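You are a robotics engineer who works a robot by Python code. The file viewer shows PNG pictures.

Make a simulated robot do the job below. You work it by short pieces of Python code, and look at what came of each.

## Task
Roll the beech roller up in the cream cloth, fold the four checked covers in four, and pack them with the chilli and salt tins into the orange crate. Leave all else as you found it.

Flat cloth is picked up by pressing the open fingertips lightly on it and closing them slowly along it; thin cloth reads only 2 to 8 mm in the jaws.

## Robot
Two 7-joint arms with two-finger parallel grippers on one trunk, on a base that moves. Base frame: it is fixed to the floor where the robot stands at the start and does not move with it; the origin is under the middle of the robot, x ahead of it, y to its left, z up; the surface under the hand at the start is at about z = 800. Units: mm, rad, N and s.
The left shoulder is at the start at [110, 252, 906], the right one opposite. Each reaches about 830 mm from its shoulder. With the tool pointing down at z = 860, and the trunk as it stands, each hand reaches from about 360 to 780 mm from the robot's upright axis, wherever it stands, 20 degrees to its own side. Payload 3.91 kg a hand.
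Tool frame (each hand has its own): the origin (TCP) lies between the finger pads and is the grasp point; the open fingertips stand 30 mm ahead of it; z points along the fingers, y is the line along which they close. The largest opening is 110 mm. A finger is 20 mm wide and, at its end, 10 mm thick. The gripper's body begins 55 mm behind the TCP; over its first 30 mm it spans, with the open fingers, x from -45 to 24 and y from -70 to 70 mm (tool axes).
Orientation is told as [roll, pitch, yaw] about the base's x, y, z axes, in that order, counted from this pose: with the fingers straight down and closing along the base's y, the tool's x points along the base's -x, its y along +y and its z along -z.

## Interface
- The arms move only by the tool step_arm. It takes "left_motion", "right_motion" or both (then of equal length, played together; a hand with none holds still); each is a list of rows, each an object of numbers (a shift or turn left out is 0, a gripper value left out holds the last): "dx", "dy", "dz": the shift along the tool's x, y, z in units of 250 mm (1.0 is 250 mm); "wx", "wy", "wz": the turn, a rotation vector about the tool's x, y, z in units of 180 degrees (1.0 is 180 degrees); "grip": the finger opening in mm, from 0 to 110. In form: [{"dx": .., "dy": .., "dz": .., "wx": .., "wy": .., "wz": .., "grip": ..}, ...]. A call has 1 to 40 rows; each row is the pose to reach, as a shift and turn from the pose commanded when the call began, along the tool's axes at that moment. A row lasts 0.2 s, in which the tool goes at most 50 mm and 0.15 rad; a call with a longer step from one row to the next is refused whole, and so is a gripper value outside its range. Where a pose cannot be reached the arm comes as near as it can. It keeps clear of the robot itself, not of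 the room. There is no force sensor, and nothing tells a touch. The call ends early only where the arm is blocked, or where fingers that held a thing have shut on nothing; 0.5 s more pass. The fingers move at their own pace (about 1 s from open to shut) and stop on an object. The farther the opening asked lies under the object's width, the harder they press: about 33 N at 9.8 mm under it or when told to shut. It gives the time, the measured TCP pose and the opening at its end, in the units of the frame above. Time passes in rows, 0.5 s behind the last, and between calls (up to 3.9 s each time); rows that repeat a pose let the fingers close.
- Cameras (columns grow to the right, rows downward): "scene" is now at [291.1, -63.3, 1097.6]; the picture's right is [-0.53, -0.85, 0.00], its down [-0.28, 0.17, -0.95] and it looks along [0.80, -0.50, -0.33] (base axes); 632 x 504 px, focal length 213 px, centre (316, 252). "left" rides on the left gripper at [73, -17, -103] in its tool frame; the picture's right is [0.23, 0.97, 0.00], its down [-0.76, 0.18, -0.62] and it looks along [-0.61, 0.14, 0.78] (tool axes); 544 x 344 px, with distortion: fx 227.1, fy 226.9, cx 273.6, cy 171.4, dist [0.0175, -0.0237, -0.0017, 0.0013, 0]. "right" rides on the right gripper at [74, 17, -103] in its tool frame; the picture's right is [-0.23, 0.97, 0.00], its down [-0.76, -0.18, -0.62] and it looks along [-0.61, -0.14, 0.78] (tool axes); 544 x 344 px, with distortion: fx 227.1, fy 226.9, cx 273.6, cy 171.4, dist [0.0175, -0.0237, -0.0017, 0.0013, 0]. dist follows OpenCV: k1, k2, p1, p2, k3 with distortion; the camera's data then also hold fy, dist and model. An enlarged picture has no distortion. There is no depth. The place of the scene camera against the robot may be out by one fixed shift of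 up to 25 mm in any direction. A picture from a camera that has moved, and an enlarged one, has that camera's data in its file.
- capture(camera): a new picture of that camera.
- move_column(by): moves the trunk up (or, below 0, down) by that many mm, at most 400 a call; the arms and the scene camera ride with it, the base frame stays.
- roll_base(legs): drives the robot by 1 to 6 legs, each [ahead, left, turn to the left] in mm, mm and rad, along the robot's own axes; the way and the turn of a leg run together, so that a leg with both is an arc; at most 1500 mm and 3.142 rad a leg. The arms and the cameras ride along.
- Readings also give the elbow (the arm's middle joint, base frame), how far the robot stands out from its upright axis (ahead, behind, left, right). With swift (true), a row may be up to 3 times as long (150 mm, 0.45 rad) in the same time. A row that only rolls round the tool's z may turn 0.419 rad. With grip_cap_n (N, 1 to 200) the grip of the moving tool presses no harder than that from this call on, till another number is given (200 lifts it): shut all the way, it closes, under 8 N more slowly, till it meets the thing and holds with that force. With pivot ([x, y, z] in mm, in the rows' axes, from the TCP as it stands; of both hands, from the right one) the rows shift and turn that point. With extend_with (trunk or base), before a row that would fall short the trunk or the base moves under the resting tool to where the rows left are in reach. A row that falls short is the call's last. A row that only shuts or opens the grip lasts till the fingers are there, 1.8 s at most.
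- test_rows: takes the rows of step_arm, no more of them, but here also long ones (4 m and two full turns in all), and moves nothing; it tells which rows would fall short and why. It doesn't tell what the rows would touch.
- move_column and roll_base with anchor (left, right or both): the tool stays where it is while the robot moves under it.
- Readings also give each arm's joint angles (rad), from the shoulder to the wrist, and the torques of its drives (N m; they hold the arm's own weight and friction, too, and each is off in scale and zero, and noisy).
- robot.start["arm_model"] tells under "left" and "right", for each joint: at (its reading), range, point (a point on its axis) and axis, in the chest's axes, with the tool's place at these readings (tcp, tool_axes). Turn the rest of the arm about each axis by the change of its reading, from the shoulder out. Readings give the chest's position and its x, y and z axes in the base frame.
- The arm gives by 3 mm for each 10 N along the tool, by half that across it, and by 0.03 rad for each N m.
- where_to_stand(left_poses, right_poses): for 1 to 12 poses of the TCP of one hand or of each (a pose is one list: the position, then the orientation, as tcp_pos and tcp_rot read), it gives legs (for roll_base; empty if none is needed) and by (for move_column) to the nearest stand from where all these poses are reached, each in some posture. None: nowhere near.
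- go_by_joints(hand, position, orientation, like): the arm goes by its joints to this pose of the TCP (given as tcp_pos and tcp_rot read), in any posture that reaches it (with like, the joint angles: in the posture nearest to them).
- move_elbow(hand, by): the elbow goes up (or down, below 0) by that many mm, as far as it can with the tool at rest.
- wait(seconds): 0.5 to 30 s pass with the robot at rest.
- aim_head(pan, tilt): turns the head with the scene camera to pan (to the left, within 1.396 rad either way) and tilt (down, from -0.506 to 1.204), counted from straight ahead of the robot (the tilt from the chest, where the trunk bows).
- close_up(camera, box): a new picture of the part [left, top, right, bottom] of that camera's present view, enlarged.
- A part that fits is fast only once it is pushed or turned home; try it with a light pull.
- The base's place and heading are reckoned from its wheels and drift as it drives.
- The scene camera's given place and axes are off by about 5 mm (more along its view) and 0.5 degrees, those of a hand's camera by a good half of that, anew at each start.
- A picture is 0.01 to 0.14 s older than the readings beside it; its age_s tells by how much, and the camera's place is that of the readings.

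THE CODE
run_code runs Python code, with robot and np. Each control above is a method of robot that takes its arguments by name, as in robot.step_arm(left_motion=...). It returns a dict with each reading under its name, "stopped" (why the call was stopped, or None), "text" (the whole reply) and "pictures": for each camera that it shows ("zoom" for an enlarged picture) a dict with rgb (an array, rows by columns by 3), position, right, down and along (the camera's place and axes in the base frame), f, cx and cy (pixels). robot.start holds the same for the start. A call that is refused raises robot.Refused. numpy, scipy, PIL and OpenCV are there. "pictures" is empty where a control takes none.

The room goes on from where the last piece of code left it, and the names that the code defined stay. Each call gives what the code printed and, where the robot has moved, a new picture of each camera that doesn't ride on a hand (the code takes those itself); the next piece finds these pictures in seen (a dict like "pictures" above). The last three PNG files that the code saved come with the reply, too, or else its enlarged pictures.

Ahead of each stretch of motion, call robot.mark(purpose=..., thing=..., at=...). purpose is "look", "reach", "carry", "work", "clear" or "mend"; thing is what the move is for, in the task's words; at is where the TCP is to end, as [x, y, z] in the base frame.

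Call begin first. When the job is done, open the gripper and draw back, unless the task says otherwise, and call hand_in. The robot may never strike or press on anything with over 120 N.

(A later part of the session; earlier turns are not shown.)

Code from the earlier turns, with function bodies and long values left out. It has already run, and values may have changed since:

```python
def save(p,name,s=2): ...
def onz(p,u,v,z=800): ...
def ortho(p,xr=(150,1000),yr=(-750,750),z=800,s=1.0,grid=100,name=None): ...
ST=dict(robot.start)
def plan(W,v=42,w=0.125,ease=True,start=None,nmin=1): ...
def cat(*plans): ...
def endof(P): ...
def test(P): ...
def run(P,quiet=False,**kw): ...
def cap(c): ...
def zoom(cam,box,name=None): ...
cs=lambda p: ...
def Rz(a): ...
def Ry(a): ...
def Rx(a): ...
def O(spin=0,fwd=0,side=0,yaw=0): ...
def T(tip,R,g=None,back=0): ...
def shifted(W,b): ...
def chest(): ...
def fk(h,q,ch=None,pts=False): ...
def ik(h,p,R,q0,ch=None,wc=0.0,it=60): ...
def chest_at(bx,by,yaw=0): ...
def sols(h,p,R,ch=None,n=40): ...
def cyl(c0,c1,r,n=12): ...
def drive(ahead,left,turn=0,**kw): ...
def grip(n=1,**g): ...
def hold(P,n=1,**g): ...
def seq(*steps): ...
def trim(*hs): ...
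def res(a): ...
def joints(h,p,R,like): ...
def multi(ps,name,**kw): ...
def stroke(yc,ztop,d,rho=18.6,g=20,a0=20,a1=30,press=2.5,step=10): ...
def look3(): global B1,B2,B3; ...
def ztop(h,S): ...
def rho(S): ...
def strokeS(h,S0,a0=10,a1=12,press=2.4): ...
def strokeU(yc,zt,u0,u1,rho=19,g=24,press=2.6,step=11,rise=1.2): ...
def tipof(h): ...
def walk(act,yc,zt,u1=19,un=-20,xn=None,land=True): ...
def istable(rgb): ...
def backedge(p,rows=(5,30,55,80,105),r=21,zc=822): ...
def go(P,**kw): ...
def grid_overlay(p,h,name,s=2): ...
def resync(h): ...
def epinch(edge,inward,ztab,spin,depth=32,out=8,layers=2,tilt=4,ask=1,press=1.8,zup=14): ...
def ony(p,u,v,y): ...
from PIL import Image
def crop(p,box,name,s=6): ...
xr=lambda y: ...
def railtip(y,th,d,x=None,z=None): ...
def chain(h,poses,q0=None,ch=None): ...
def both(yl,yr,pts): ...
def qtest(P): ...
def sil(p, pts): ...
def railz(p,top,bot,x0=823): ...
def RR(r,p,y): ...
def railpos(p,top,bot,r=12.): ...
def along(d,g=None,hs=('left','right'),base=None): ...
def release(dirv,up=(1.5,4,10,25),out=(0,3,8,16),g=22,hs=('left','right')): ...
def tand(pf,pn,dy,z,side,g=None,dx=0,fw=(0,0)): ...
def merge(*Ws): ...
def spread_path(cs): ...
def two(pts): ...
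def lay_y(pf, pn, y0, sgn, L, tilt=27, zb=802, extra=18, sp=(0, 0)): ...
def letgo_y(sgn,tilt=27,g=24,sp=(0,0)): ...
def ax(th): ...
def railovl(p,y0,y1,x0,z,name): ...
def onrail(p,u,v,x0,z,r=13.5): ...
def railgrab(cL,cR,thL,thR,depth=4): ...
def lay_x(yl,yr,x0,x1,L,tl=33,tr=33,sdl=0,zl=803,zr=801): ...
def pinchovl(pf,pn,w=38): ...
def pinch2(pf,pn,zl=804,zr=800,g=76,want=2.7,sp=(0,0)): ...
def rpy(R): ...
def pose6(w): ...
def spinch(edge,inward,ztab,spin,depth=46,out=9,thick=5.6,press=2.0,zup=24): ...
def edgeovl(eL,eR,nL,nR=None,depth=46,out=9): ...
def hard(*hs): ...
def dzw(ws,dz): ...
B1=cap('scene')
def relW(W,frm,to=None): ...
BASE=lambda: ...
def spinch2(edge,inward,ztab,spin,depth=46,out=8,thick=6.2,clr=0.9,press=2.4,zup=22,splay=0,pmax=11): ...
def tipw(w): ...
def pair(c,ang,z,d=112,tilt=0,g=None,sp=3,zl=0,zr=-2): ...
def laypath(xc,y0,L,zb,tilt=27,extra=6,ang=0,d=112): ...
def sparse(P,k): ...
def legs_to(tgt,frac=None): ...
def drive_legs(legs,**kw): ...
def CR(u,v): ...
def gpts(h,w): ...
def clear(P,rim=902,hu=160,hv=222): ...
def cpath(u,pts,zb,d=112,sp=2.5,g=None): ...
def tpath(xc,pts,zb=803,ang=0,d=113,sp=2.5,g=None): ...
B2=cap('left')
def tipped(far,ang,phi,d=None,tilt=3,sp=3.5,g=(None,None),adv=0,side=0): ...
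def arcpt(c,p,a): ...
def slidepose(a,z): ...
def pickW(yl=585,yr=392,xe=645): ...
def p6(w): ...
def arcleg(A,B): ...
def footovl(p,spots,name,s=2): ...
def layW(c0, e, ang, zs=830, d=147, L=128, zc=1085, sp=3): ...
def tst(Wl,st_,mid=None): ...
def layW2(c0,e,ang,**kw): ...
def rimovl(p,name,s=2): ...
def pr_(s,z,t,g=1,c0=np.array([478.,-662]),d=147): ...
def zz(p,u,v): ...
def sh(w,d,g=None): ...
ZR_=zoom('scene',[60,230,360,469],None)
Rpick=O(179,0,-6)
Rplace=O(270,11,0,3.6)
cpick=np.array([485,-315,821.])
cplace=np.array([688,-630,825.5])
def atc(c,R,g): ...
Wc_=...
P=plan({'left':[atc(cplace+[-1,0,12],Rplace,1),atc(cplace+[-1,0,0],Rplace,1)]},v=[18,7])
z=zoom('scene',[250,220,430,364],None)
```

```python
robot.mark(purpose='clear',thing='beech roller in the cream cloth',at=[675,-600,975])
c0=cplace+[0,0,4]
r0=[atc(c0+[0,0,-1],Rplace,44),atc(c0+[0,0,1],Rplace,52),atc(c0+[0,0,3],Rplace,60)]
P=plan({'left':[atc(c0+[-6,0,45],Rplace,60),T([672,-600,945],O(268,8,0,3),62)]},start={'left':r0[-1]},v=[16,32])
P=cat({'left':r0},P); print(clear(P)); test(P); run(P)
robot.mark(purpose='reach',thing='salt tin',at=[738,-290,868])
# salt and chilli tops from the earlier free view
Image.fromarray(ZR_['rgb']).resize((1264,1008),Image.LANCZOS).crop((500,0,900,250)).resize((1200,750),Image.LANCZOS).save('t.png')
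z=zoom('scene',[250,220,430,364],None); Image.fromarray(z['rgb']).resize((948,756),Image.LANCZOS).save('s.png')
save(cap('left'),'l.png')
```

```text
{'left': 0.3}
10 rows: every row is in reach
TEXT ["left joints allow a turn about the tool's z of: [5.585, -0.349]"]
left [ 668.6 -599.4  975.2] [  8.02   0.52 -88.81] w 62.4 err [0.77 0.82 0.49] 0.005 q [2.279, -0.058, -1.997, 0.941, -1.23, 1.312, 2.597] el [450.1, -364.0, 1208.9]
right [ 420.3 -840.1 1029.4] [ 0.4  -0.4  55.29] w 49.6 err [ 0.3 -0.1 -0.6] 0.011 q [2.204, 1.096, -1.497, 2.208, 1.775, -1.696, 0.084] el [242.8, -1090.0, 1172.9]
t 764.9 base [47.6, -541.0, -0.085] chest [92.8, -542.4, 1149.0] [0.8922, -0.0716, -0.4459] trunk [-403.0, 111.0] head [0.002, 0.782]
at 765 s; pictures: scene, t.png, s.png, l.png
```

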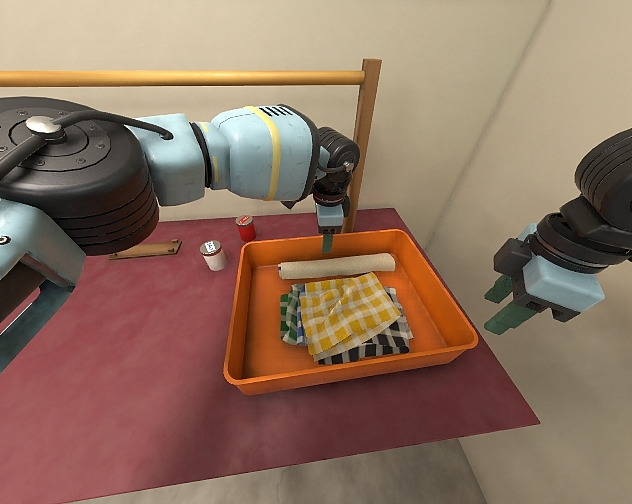

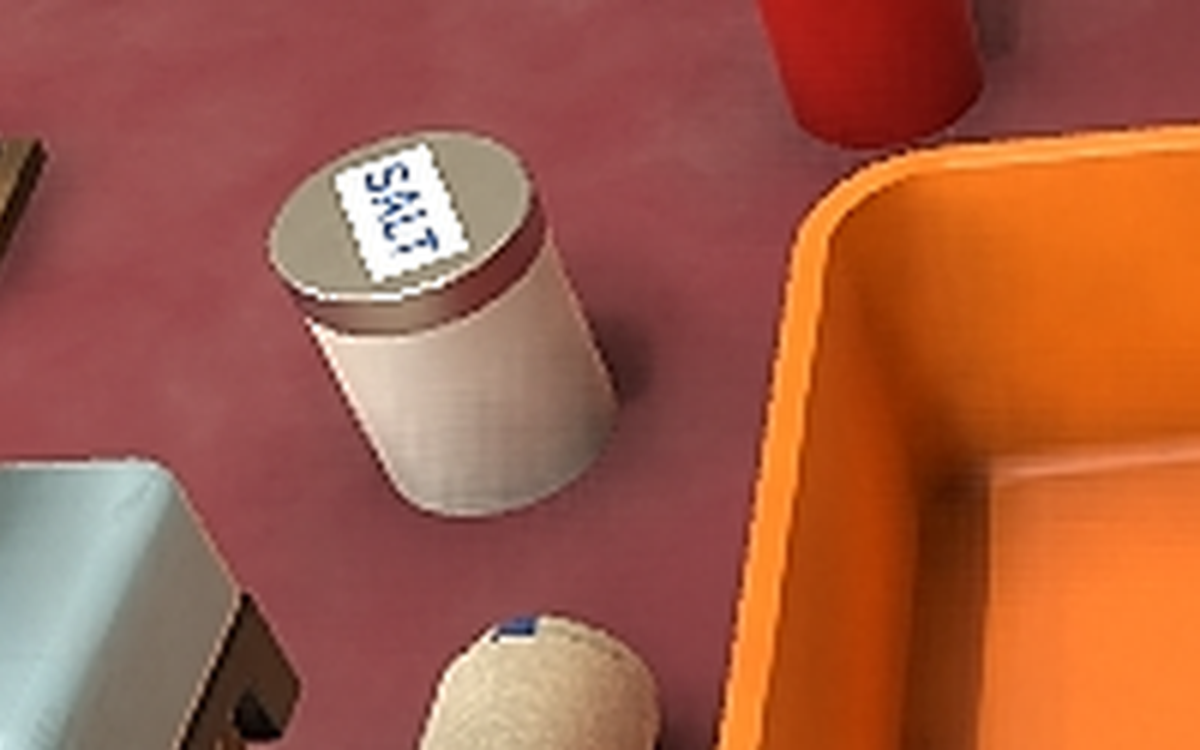

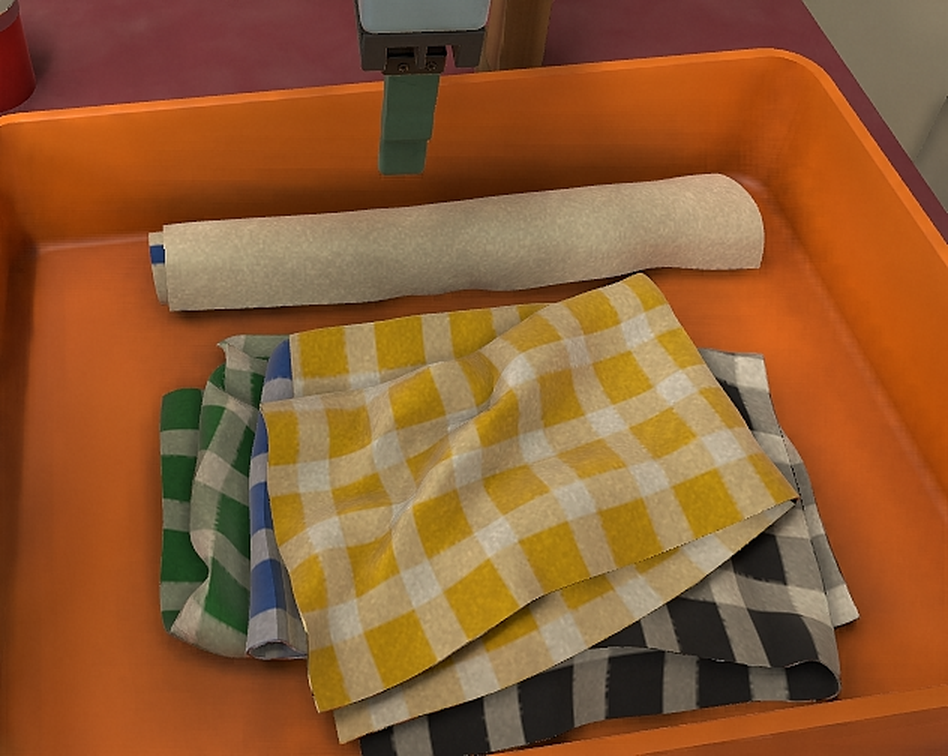

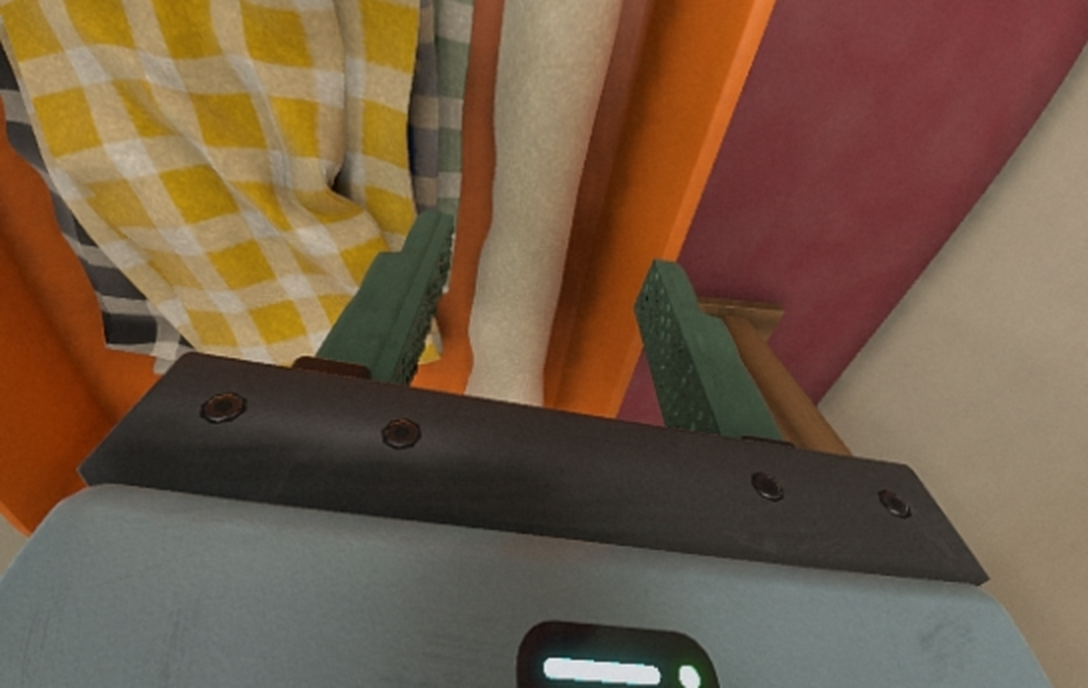

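```python
ZT_=zoom('scene',[185,205,275,277],None); Image.fromarray(ZT_['rgb']).resize((948,756),Image.LANCZOS).save('s.png')
ortho(ZT_,(680,930),(-430,-230),z=878,s=3,grid=20,name='o1.png')
ortho(ZT_,(680,930),(-430,-230),z=801,s=3,grid=20,name='o2.png')
```

```text
at 765 s; pictures: s.png, o1.png, o2.png
```

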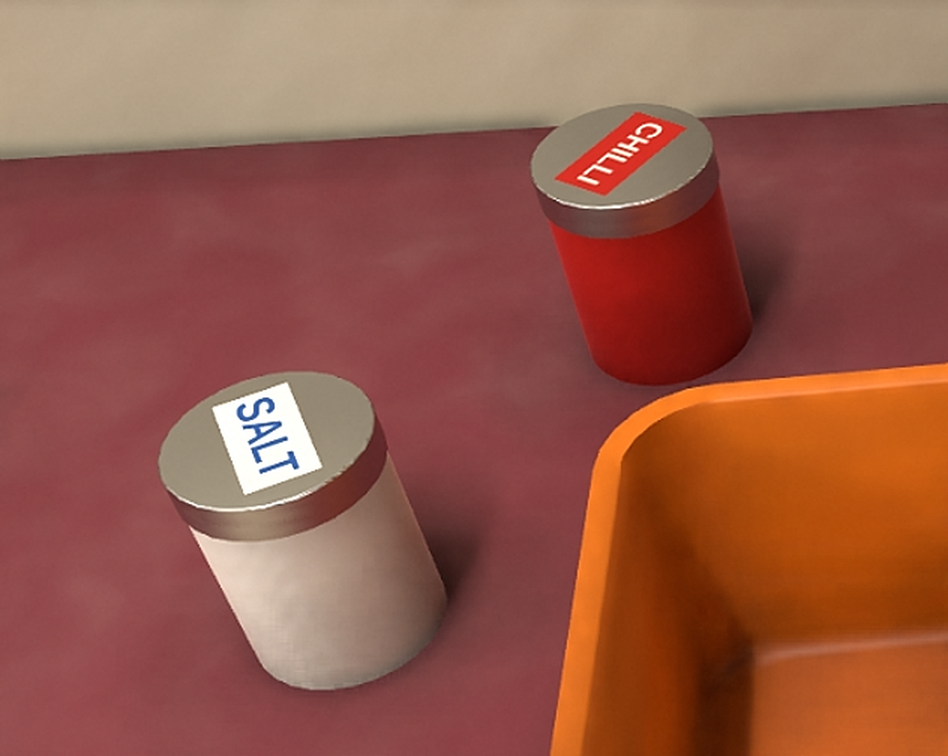

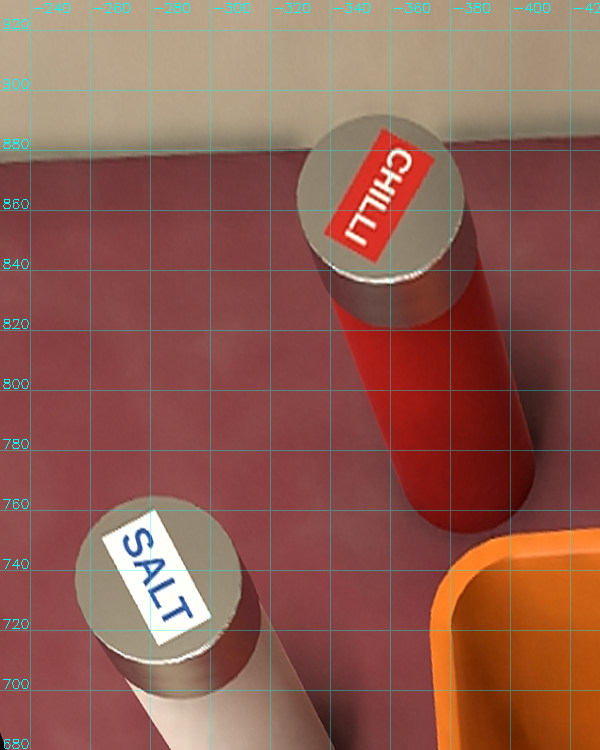

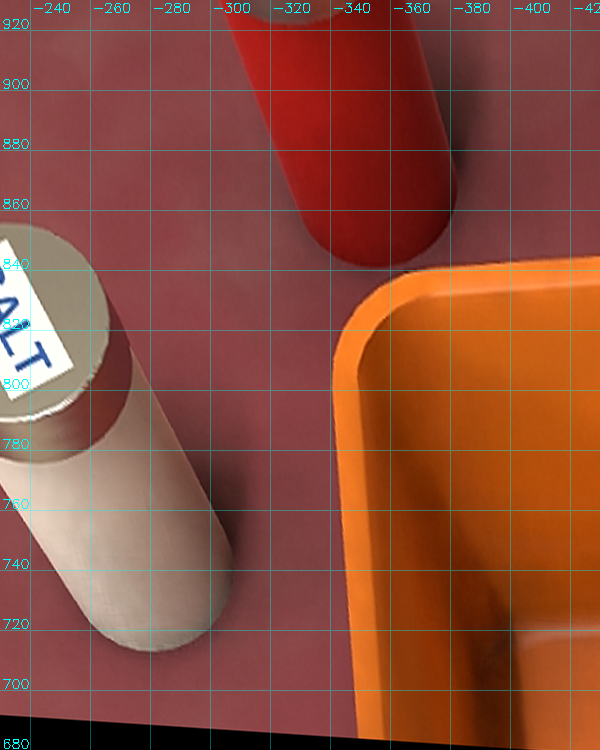

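```python
RS=O(265)
W={'left':[T([705,-440,945],O(266,3),76),T([733,-290,915],RS,82),T([734,-284,895],RS,82)]}
P=plan(W,v=[45,42,20]); 
Pn=plan({'left':[T([734,-284,830],RS,82),T([728,-290,945],RS,82),T([600,-420,955],RS,82),T([550,-449,900],O(270),82),T([550,-449,834],O(270),82)]},start=endof(P),v=45)
test(cat(P,Pn)); run(P)
look3()
ortho(B2,(670,800),(-350,-220),z=878,s=5,grid=20,name='o1.png')
```

```text
26 rows: every row is in reach
TEXT ["left joints allow a turn about the tool's z of: [4.887, -1.047]"]
left [ 733.  -282.2  925.1] [  0.    -0.11 -94.88] w 80.2 err [-1.   1.8  0.1] 0.003 q [2.166, 0.496, -1.997, 0.897, -1.246, 1.367, 1.909] el [444.9, -183.1, 1167.9]
right [ 420.4 -839.9 1029.6] [ 0.29 -0.4  55.41] w 49.6 err [ 0.4  0.1 -0.4] 0.011 q [2.204, 1.094, -1.497, 2.208, 1.775, -1.698, 0.084] el [244.0, -1089.9, 1172.9]
t 767.3 base [47.7, -540.9, -0.085] chest [92.9, -542.3, 1149.0] [0.8922, -0.0716, -0.446] trunk [-403.0, 111.0] head [0.002, 0.782]
at 767 s; pictures: scene, l.png, r.png, o1.png
```

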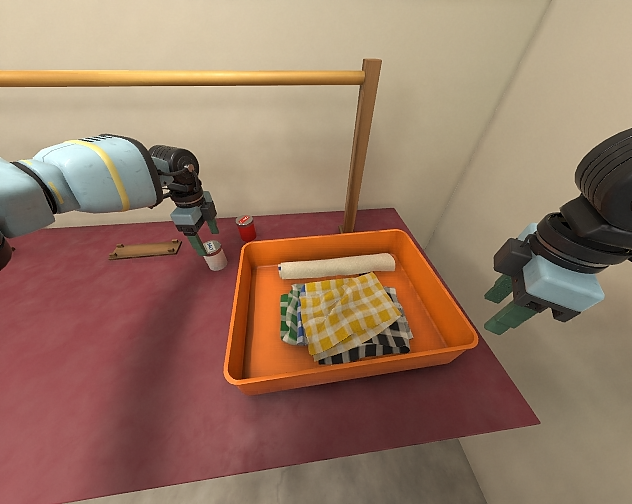

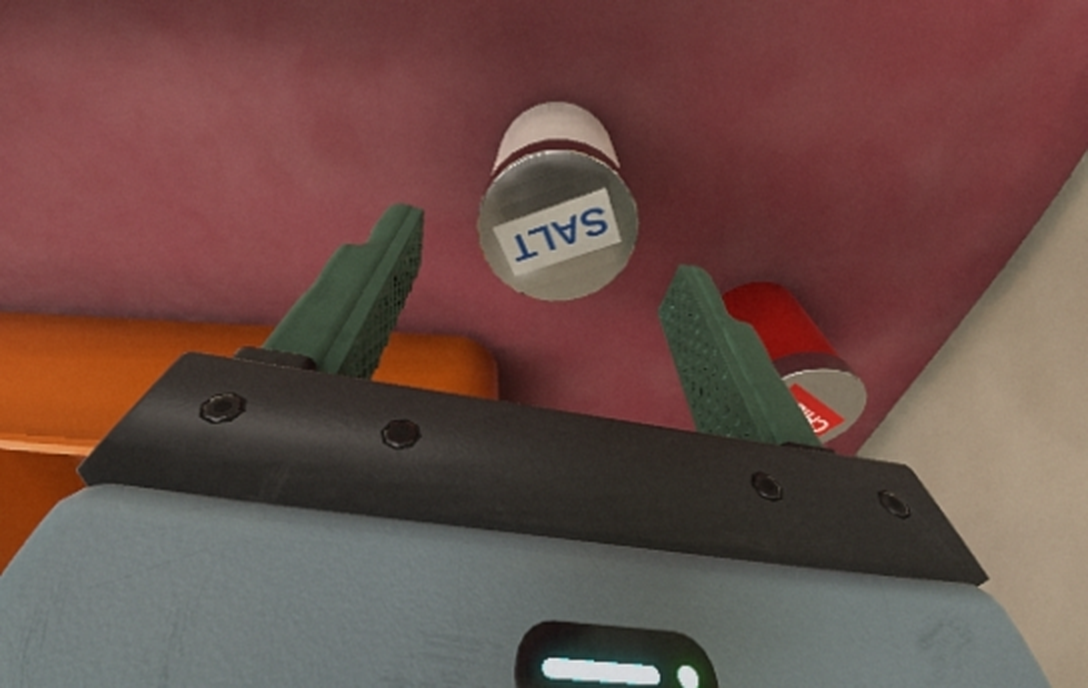

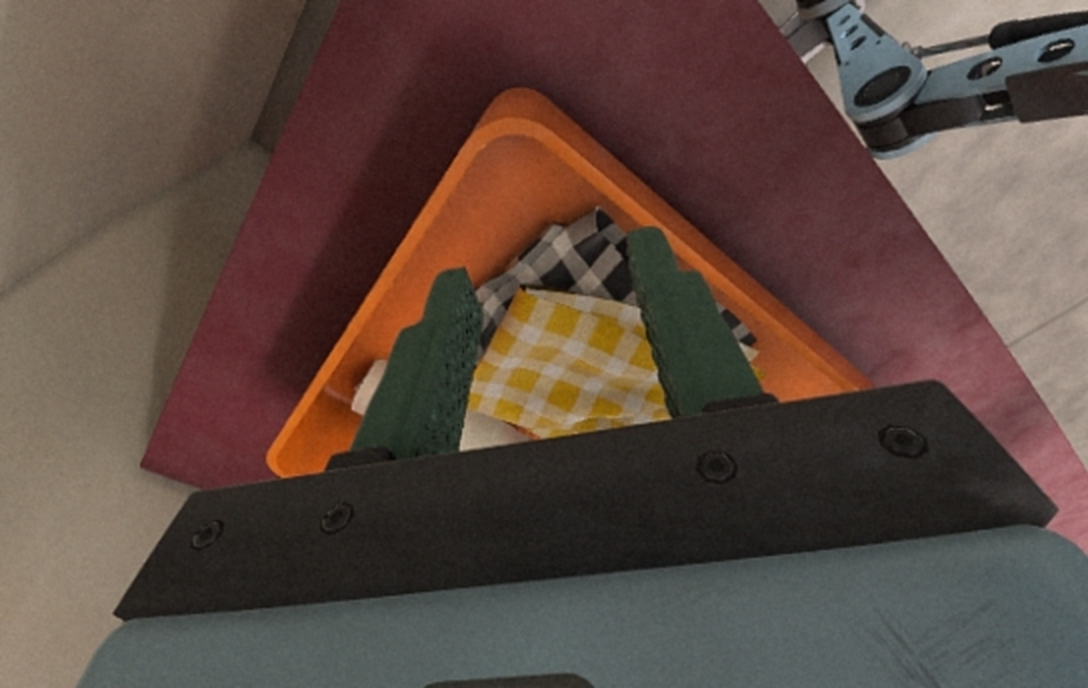

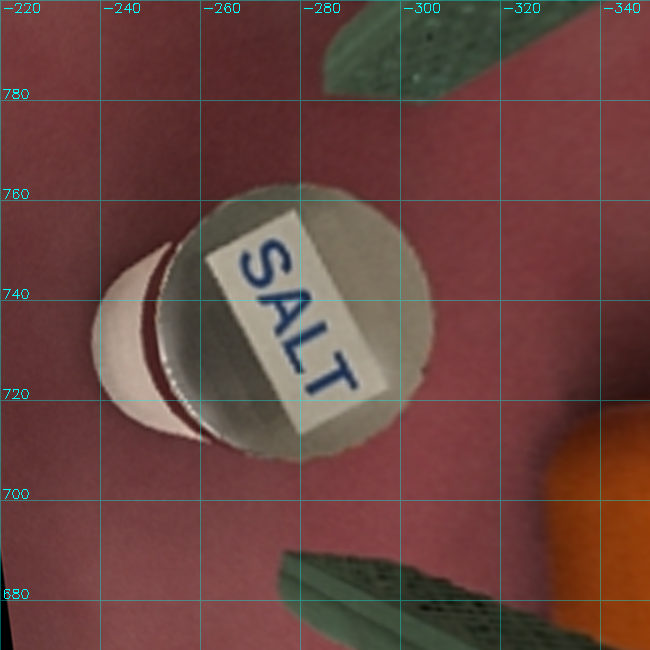

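```python
trim('left')
P=plan({'left':[T([735.5,-279.5,828],RS,78)]},v=24)
P=cat(P,{'left':[T([735.5,-279.5,828],RS,1)]})
run(P,grip_cap_n=18)
w=ST['left_gripper_width']; print('grip',w)
if 48<w<60:
    robot.mark(purpose='carry',thing='salt tin',at=[550,-449,863])
    W={'left':[T([733,-281,875],RS,1),T([712,-300,948],RS,1),T([610,-410,955],O(270),1),T([552,-448,915],O(273),1),T([550,-449,862],O(273),1)]}
    P=plan(W,v=[26,38,42,32,22]); test(P); run(P)
look3()
z=zoom('scene',[200,240,380,384],None); Image.fromarray(z['rgb']).resize((948,756),Image.LANCZOS).save('s.png')
```

```text
TEXT ["left joints allow a turn about the tool's z of: [4.887, -1.222]"]
left [ 735.3 -280.2  858.1] [  0.    -0.11 -94.77] w 54.8 err [-0.2 -0.7  0.1] 0.005 q [2.049, 0.454, -2.03, 0.812, -1.236, 1.258, 1.868] el [451.1, -195.7, 1132.9]
right [ 420.3 -839.9 1029.6] [ 0.29 -0.4  55.41] w 49.6 err [ 0.3  0.1 -0.4] 0.011 q [2.203, 1.094, -1.499, 2.208, 1.773, -1.696, 0.084] el [243.2, -1090.0, 1172.8]
t 769.9 base [47.7, -540.9, -0.085] chest [92.9, -542.3, 1149.7] [0.8927, -0.0717, -0.4448] trunk [-403.0, 111.0] head [0.002, 0.782]
grip 54.8
14 rows: every row is in reach
TEXT ["left joints allow a turn about the tool's z of: [5.934, -0.175]"]
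left [ 551.2 -450.4  891.9] [  0.     0.23 -86.57] w 54.8 err [ 1.2 -1.4 -0.1] 0.008 q [2.314, 0.457, -2.121, 1.768, -1.386, 1.121, 2.908] el [442.2, -192.7, 1211.9]
right [ 420.4 -839.9 1029.6] [ 0.29 -0.4  55.41] w 49.6 err [ 0.4  0.1 -0.4] 0.011 q [2.204, 1.094, -1.497, 2.208, 1.775, -1.696, 0.084] el [243.2, -1090.0, 1172.8]
t 773.1 base [47.7, -540.9, -0.085] chest [93.1, -542.3, 1149.5] [0.8925, -0.0716, -0.4453] trunk [-403.0, 111.0] head [0.002, 0.782]
at 773 s; pictures: scene, l.png, r.png, s.png
```

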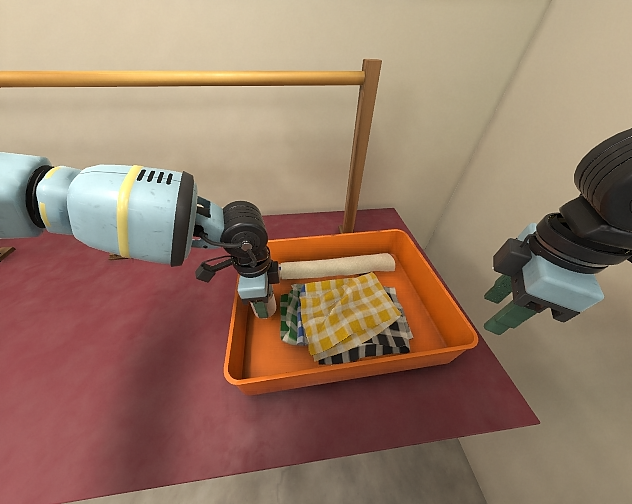

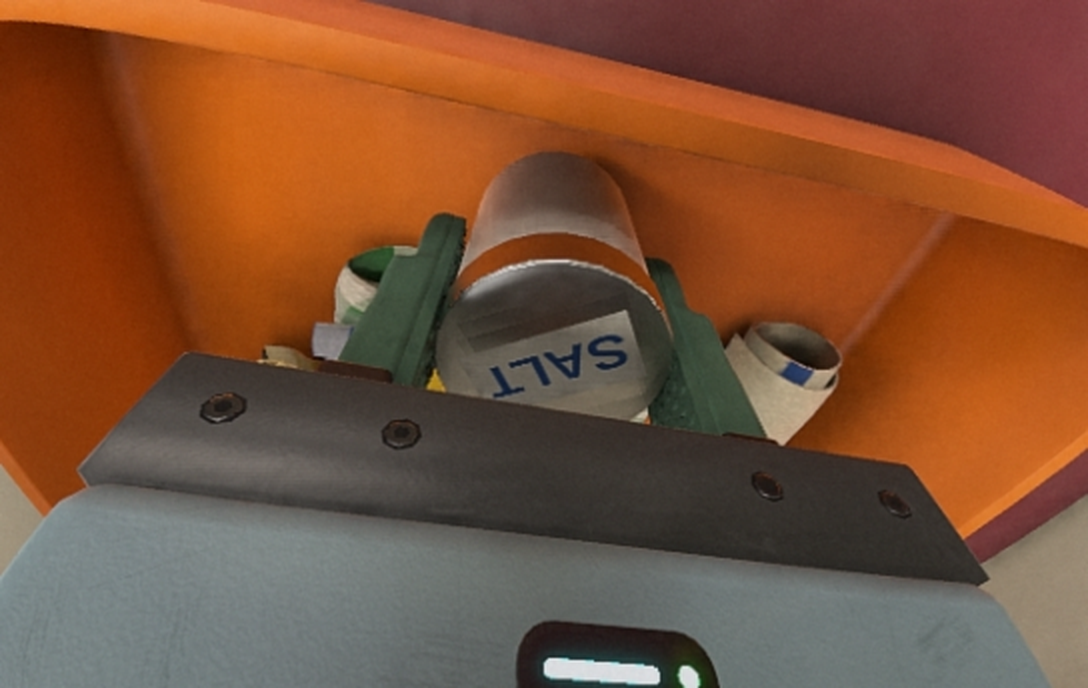

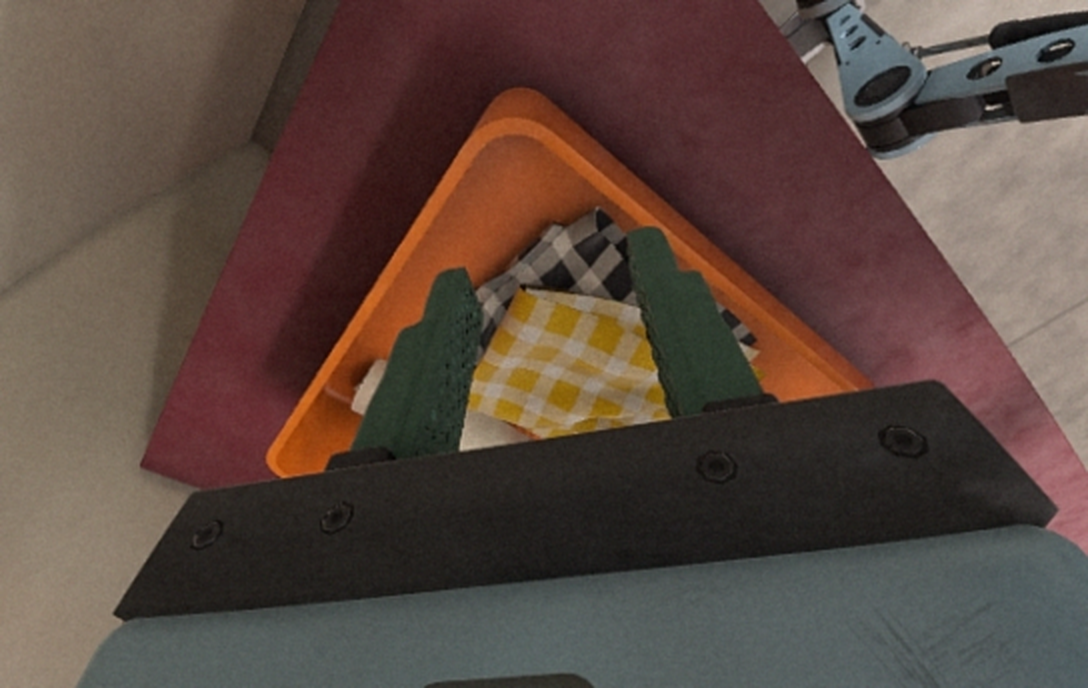

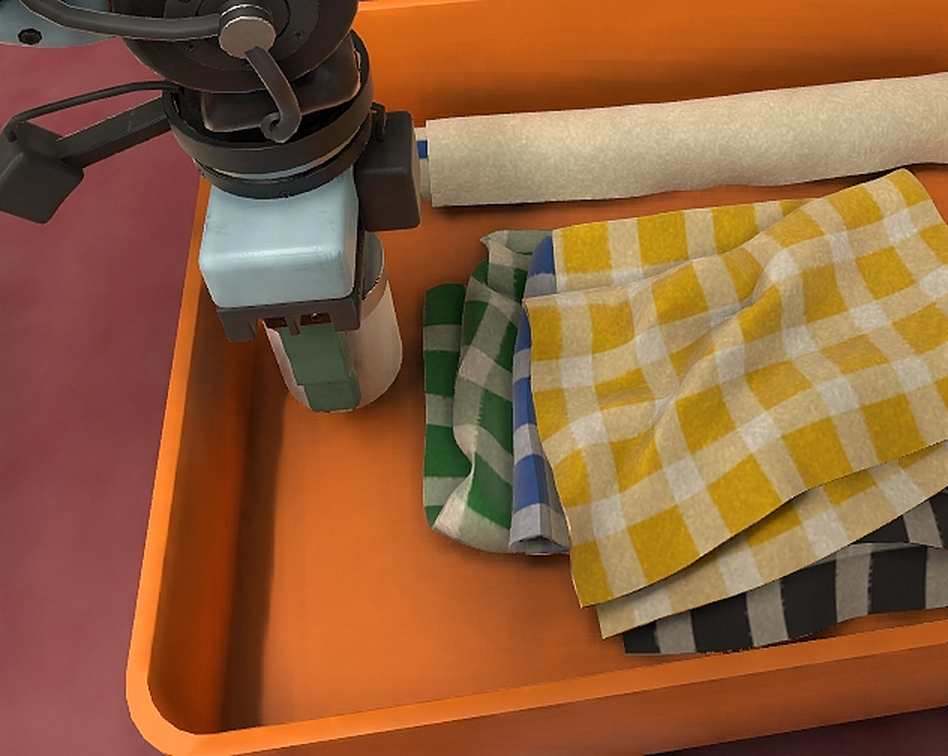

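```python
P=plan({'left':[T([550,-447.5,841],O(273),1),T([550,-447.5,833],O(273),1)]},v=[14,5]); run(P)
z=zoom('scene',[215,260,325,348],None); Image.fromarray(z['rgb']).resize((948,756),Image.LANCZOS).save('s.png')
```

```text
TEXT ["left joints allow a turn about the tool's z of: [5.934, -0.175]"]
left [ 551.3 -448.8  863.8] [  0.11   0.23 -86.57] w 54.8 err [ 1.3 -1.3  0.8] 0.009 q [2.262, 0.447, -2.143, 1.749, -1.433, 1.08, 2.918] el [445.9, -195.8, 1196.2]
right [ 420.4 -839.9 1029.6] [ 0.29 -0.4  55.41] w 49.6 err [ 0.4  0.1 -0.4] 0.011 q [2.204, 1.094, -1.497, 2.208, 1.775, -1.696, 0.084] el [243.2, -1090.0, 1172.8]
t 774.4 base [47.7, -540.9, -0.085] chest [93.0, -542.3, 1149.5] [0.8925, -0.0716, -0.4453] trunk [-403.0, 111.0] head [0.002, 0.782]
at 774 s; pictures: scene, s.png
```

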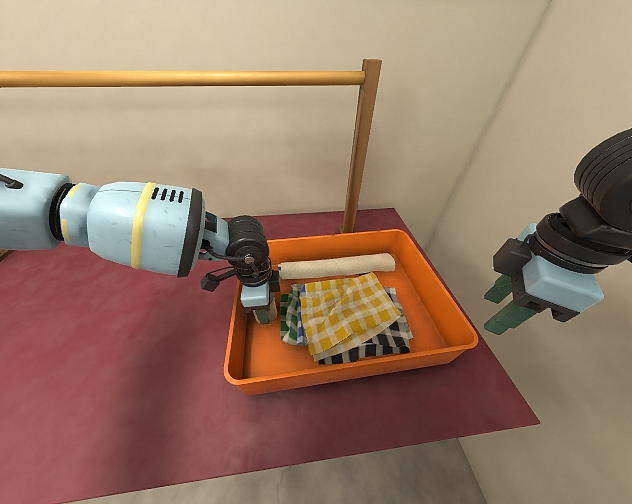

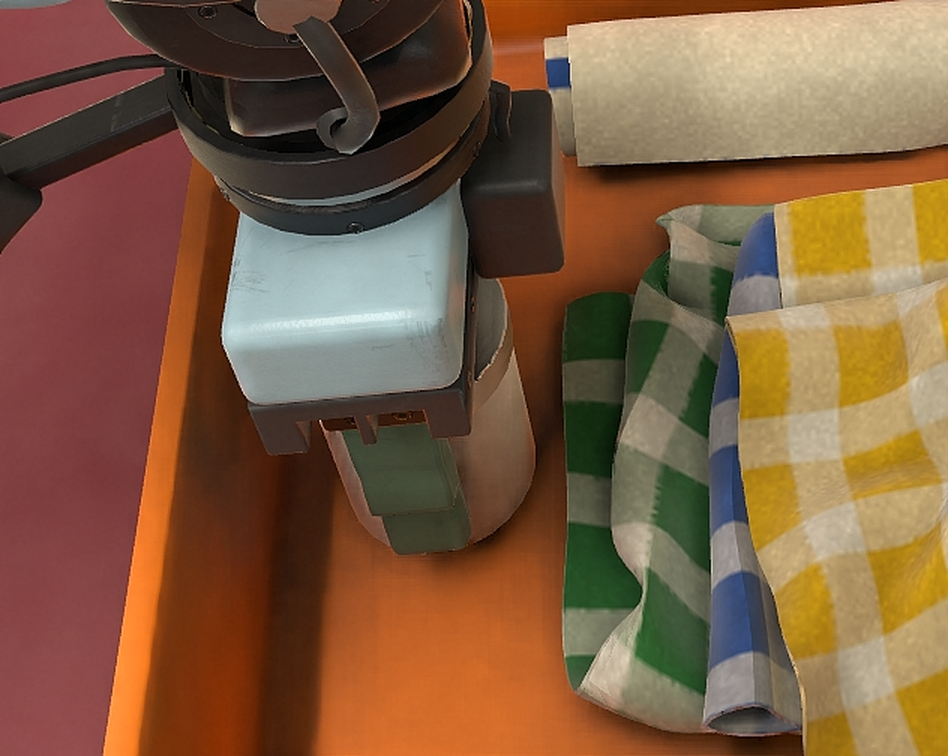

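```python
RCh=O(235)
relP=[T([550,-447.5,832.5],O(273),66),T([550,-447.5,832.5],O(273),78)]
Pup=plan({'left':[T([550,-447,900],O(272),80),T([590,-420,935],O(258),82)]},start={'left':relP[-1]},v=[28,36])
Wch={'left':[T([700,-335,925],RCh,82),T([860,-354,897],RCh,82),T([863,-354,828],RCh,82),T([860,-352,855],RCh,82),T([760,-305,900],RCh,82),T([680,-305,950],RCh,82),T([490,-430,955],RCh,82),T([455,-456,900],RCh,82),T([455,-456,833],RCh,82)]}
for st_ in [(130,-480,-0.25),(125,-485,-0.2),(140,-470,-0.2),(120,-490,-0.3)]:
    Wr=relW(Wch,st_)
    P=plan(Wr,start=endof(Pup),v=49,w=0.14,ease=False)
    PP_=cat(Pup,P); print(st_,len(PP_['left']),tipw(Wr['left'][0])); test(PP_)
Pz=plan({'left':Wch['left'][1:]},start={'left':Wch['left'][0]},v=15); print(clear({'left':[(a,b,70) for a,b,c in Pz['left']]}))
```

```text
(130, -480, -0.25) 34 [ 586.14 -304.25  925.  ]
34 rows: every row is in reach
(125, -485, -0.2) 32 [ 601.69 -325.91  925.  ]
32 rows: every row is in reach
(140, -470, -0.2) 34 [ 588.51 -342.53  925.  ]
34 rows: every row is in reach
(120, -490, -0.3) 35 [ 581.28 -265.73  925.  ]
35 rows: every row is in reach
{'left': 3.3}
at 774 s; pictures: scene
```

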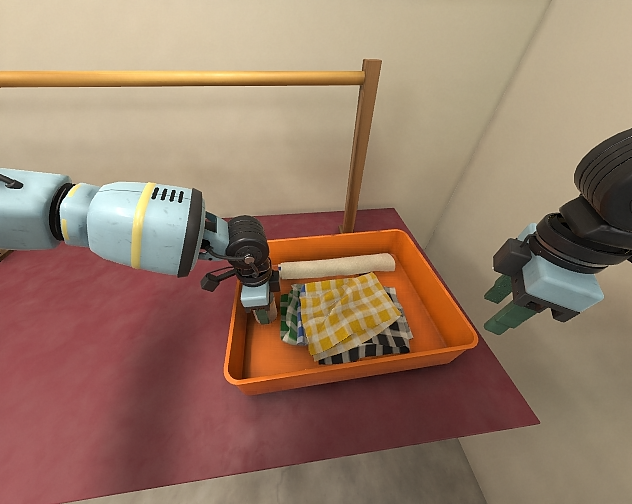

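```python
robot.mark(purpose='clear',thing='salt tin',at=[590,-315,955])
standC=(130,-480,-0.23)
pre=relW({'left':[T([700,-335,928],RCh,82)]},standC)['left']
P=cat({'left':relP},plan({'left':[T([550,-447,895],O(272),80),T([565,-415,932],O(262),82)]+pre},start={'left':relP[-1]},v=[26,36,40]))
print(clear(P)); test(P); run(P,quiet=True); print(ST['stopped'])
robot.mark(purpose='reach',thing='chilli tin',at=[863,-354,858])
drive_legs([arcleg(BASE(),standC)])
trim('left','right'); print(BASE(),tipof('left'))
look3()
ortho(B1,(780,950),(-430,-270),z=878,s=4,grid=20,name='o1.png')
```

```text
{'left': 22.9}
10 rows: every row is in reach
None
left [ 701.7 -333.1  958.1] [  -0.29    0.11 -124.5 ] w 80.8 err [-1.19 -5.52  0.1 ] 0.005 q [2.403, 0.785, -2.065, 1.726, -1.34, 1.321, 2.033] el [532.0, -85.9, 1219.0]
right [ 458.8 -827.3 1029.4] [ 0.4  -0.17 47.27] w 49.6 err [-3.72 -2.78 -0.6 ] 0.008 q [2.203, 1.094, -1.499, 2.208, 1.775, -1.698, 0.084] el [248.9, -1051.1, 1173.0]
t 779.0 base [134.2, -477.8, -0.221] chest [176.5, -487.0, 1149.4] [0.8737, -0.1956, -0.4455] trunk [-404.0, 111.0] head [0.002, 0.782]
[ 134.2  -477.8    -0.22] [ 701.7 -333.1  928.1]
at 779 s; pictures: scene, l.png, r.png, o1.png
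```

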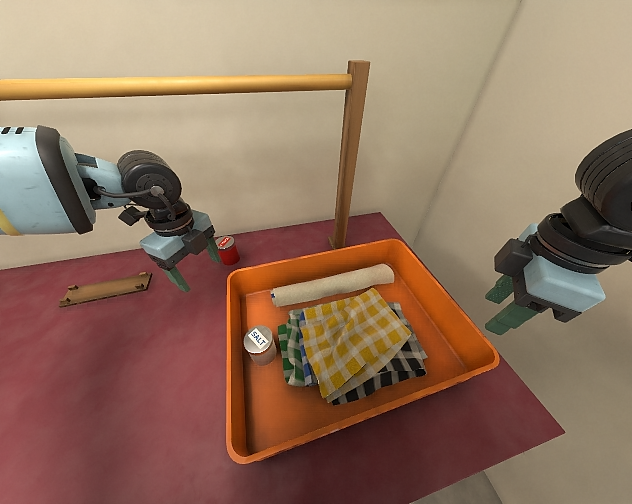

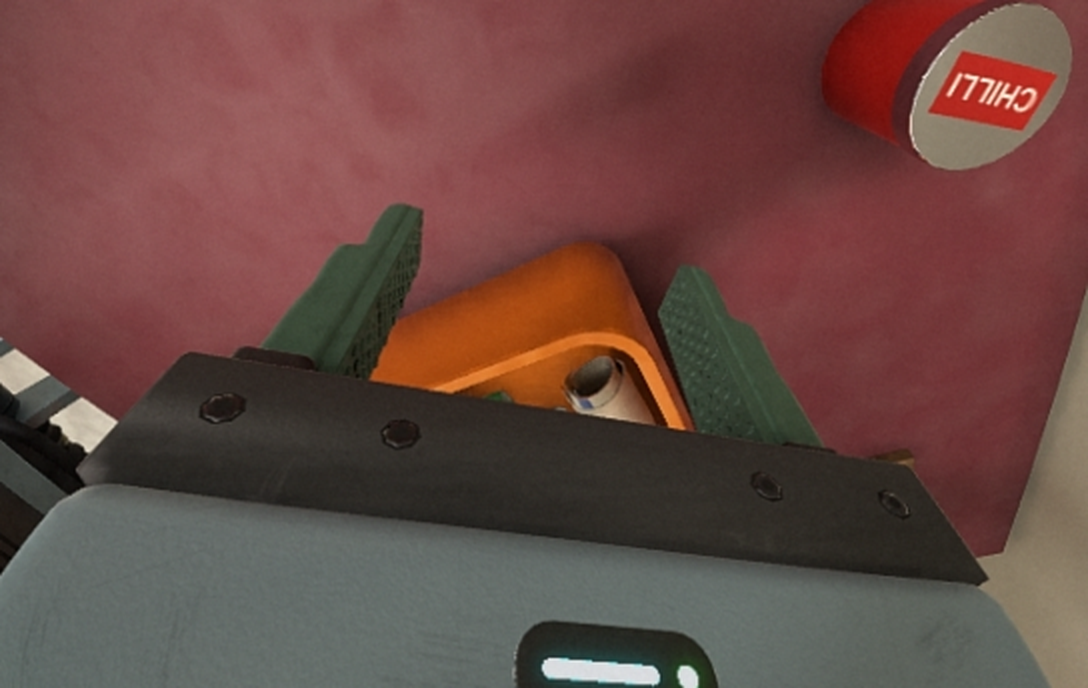

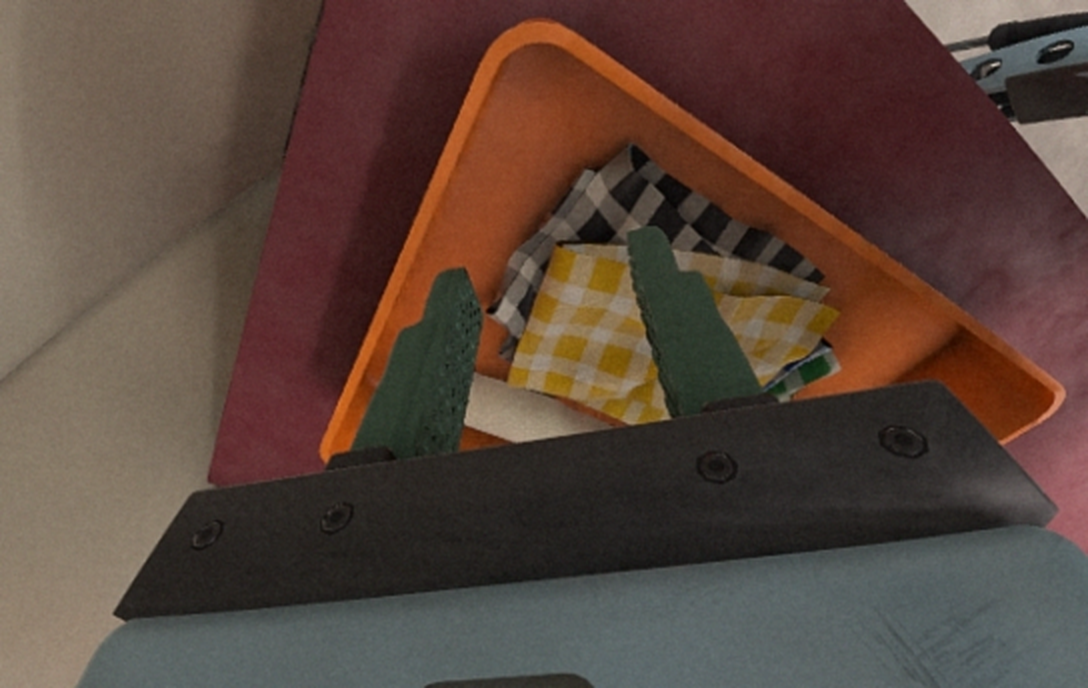

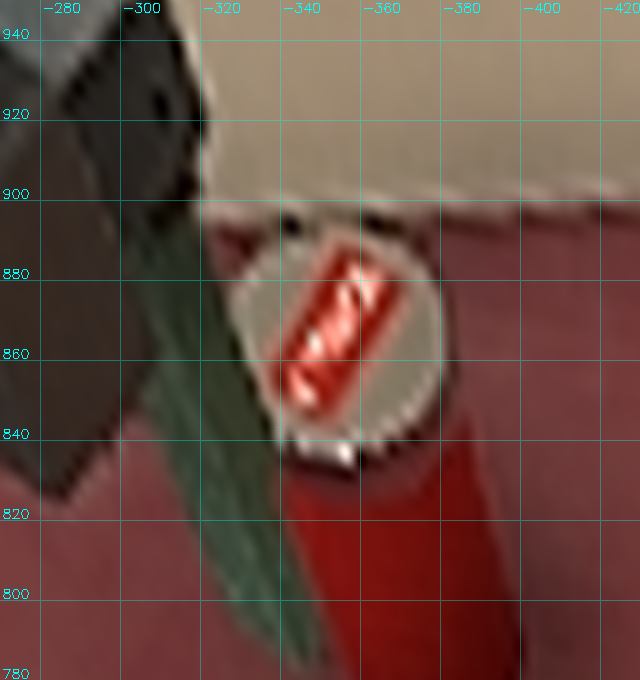

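```python
c=np.array(onz(B2,993/2,91/2,878)); print(c)
tgt=np.array([0.5*(c[0]+865),0.5*(c[1]-353)])
P=plan({'left':[T([800,-345,915],RCh,84),T([tgt[0],tgt[1],895],RCh,84)]},v=[40,26]); test(P); run(P)
look3()
ortho(B2,(800,930),(-420,-290),z=878,s=5,grid=20,name='o1.png')
```

```text
[ 864.41 -351.66  878.  ]
7 rows: every row is in reach
TEXT ["left joints allow a turn about the tool's z of: [4.363, -1.571]"]
left [ 863.9 -353.1  924.7] [  -0.4    -0.11 -125.08] w 84.0 err [-0.81 -0.77 -0.3 ] 0.007 q [2.105, 0.332, -1.957, 0.641, -1.236, 1.421, 1.447] el [582.0, -235.9, 1153.1]
right [ 458.5 -827.3 1029.6] [ 0.4  -0.29 47.27] w 49.6 err [-0.3  0.   0.2] 0.009 q [2.204, 1.094, -1.499, 2.208, 1.775, -1.698, 0.084] el [249.2, -1049.9, 1173.0]
t 780.8 base [134.4, -477.6, -0.221] chest [176.2, -487.0, 1149.5] [0.8739, -0.1956, -0.4451] trunk [-404.0, 111.0] head [0.002, 0.782]
at 781 s; pictures: scene, l.png, r.png, o1.png
```

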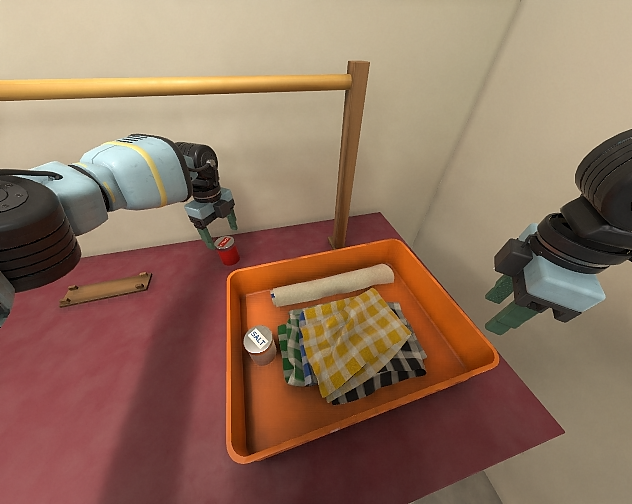

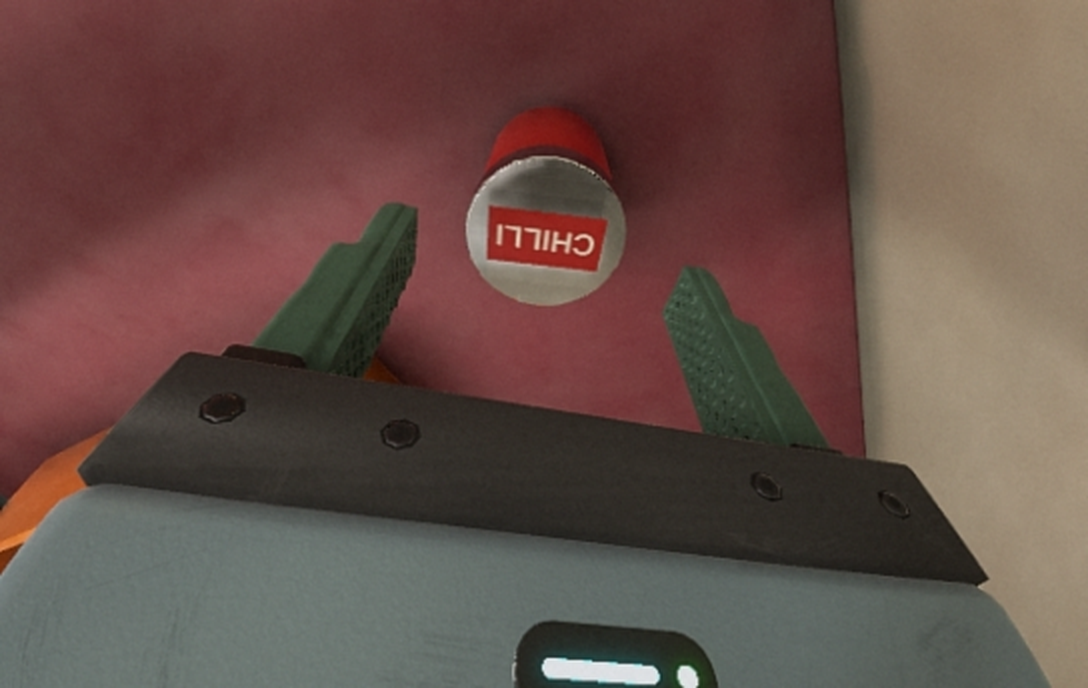

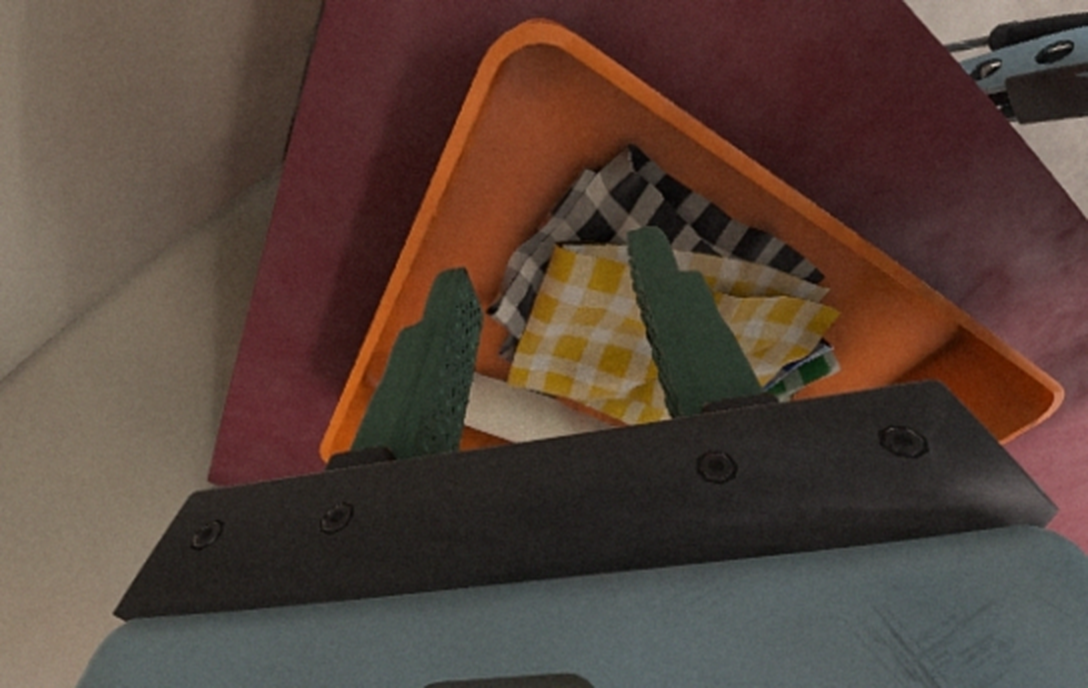

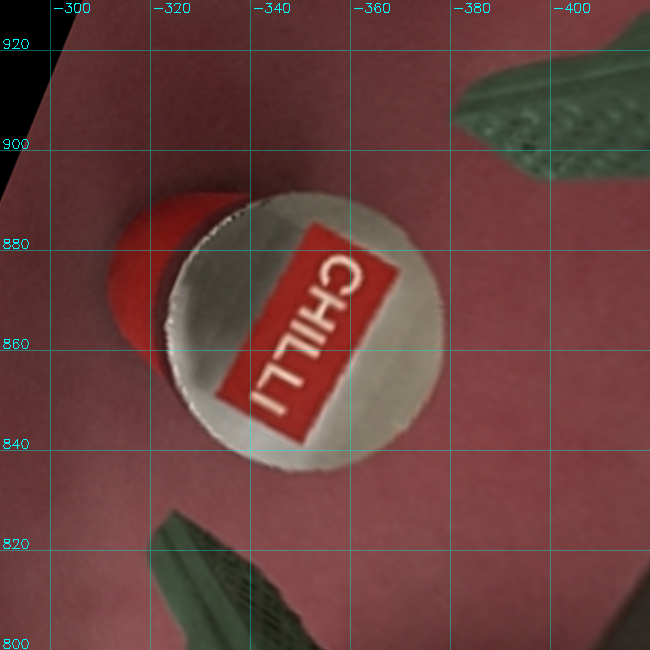

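```python
ZS=zoom('scene',[215,300,345,404],None)
sc=np.array(onz(B1,259,339,883)); print('salt now',sc)
P=plan({'left':[T([864,-350.7,828],RCh,78)]},v=24)
P=cat(P,{'left':[T([864,-350.7,828],RCh,1)]})
run(P,grip_cap_n=18)
w=ST['left_gripper_width']; print('grip',w)
A_=np.array([sc[0]-90,sc[1]-10]); print(A_)
if 48<w<60 and np.linalg.norm(sc[:2]-[551,-449])<15:
    robot.mark(purpose='carry',thing='chilli tin',at=[float(A_[0]),float(A_[1]),863])
    W={'left':[T([858,-347,858],RCh,1),T([765,-305,903],RCh,1),T([660,-310,952],RCh,1),T([505,-415,957],RCh,1),T([A_[0]+1,A_[1]+1,915],RCh,1),T([A_[0],A_[1],862],RCh,1)]}
    P=plan(W,v=[22,40,44,44,32,22]); test(P); run(P)
look3()
z=zoom('scene',[190,300,390,460],None); Image.fromarray(z['rgb']).resize((948,756),Image.LANCZOS).save('s.png')
```

```text
salt now [ 547.61 -449.04  883.  ]
TEXT ["left joints allow a turn about the tool's z of: [4.363, -1.571]"]
left [ 863.2 -350.4  857.7] [  -0.4     0.11 -125.08] w 54.8 err [-0.8  0.3 -0.3] 0.007 q [1.986, 0.302, -1.957, 0.567, -1.255, 1.328, 1.412] el [582.2, -245.2, 1114.0]
right [ 458.4 -827.4 1029.5] [ 0.4  -0.29 47.27] w 49.6 err [-0.4 -0.1  0.1] 0.009 q [2.203, 1.094, -1.499, 2.208, 1.775, -1.698, 0.084] el [248.9, -1051.2, 1173.1]
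t 783.4 base [134.4, -477.6, -0.221] chest [176.1, -487.1, 1149.4] [0.8739, -0.1956, -0.4451] trunk [-404.0, 111.0] head [0.002, 0.782]
grip 54.8
[ 457.61 -459.04]
18 rows: every row is in reach
TEXT ["left joints allow a turn about the tool's z of: [5.934, -0.175]"]
left [ 457.2 -458.4  891.8] [  -0.34    0.   -125.08] w 54.8 err [-0.41  0.64 -0.2 ] 0.006 q [2.759, 0.058, -2.457, 2.344, -1.391, 0.534, 3.009] el [506.8, -302.9, 1344.0]
right [ 458.5 -827.3 1029.2] [ 0.4  -0.17 47.27] w 49.6 err [-0.3  0.  -0.2] 0.008 q [2.206, 1.094, -1.497, 2.208, 1.777, -1.7, 0.084] el [249.1, -1049.9, 1172.2]
t 787.4 base [134.4, -477.6, -0.221] chest [176.5, -486.8, 1148.6] [0.8732, -0.1955, -0.4465] trunk [-404.0, 111.0] head [0.002, 0.782]
at 787 s; pictures: scene, l.png, r.png, s.png
```

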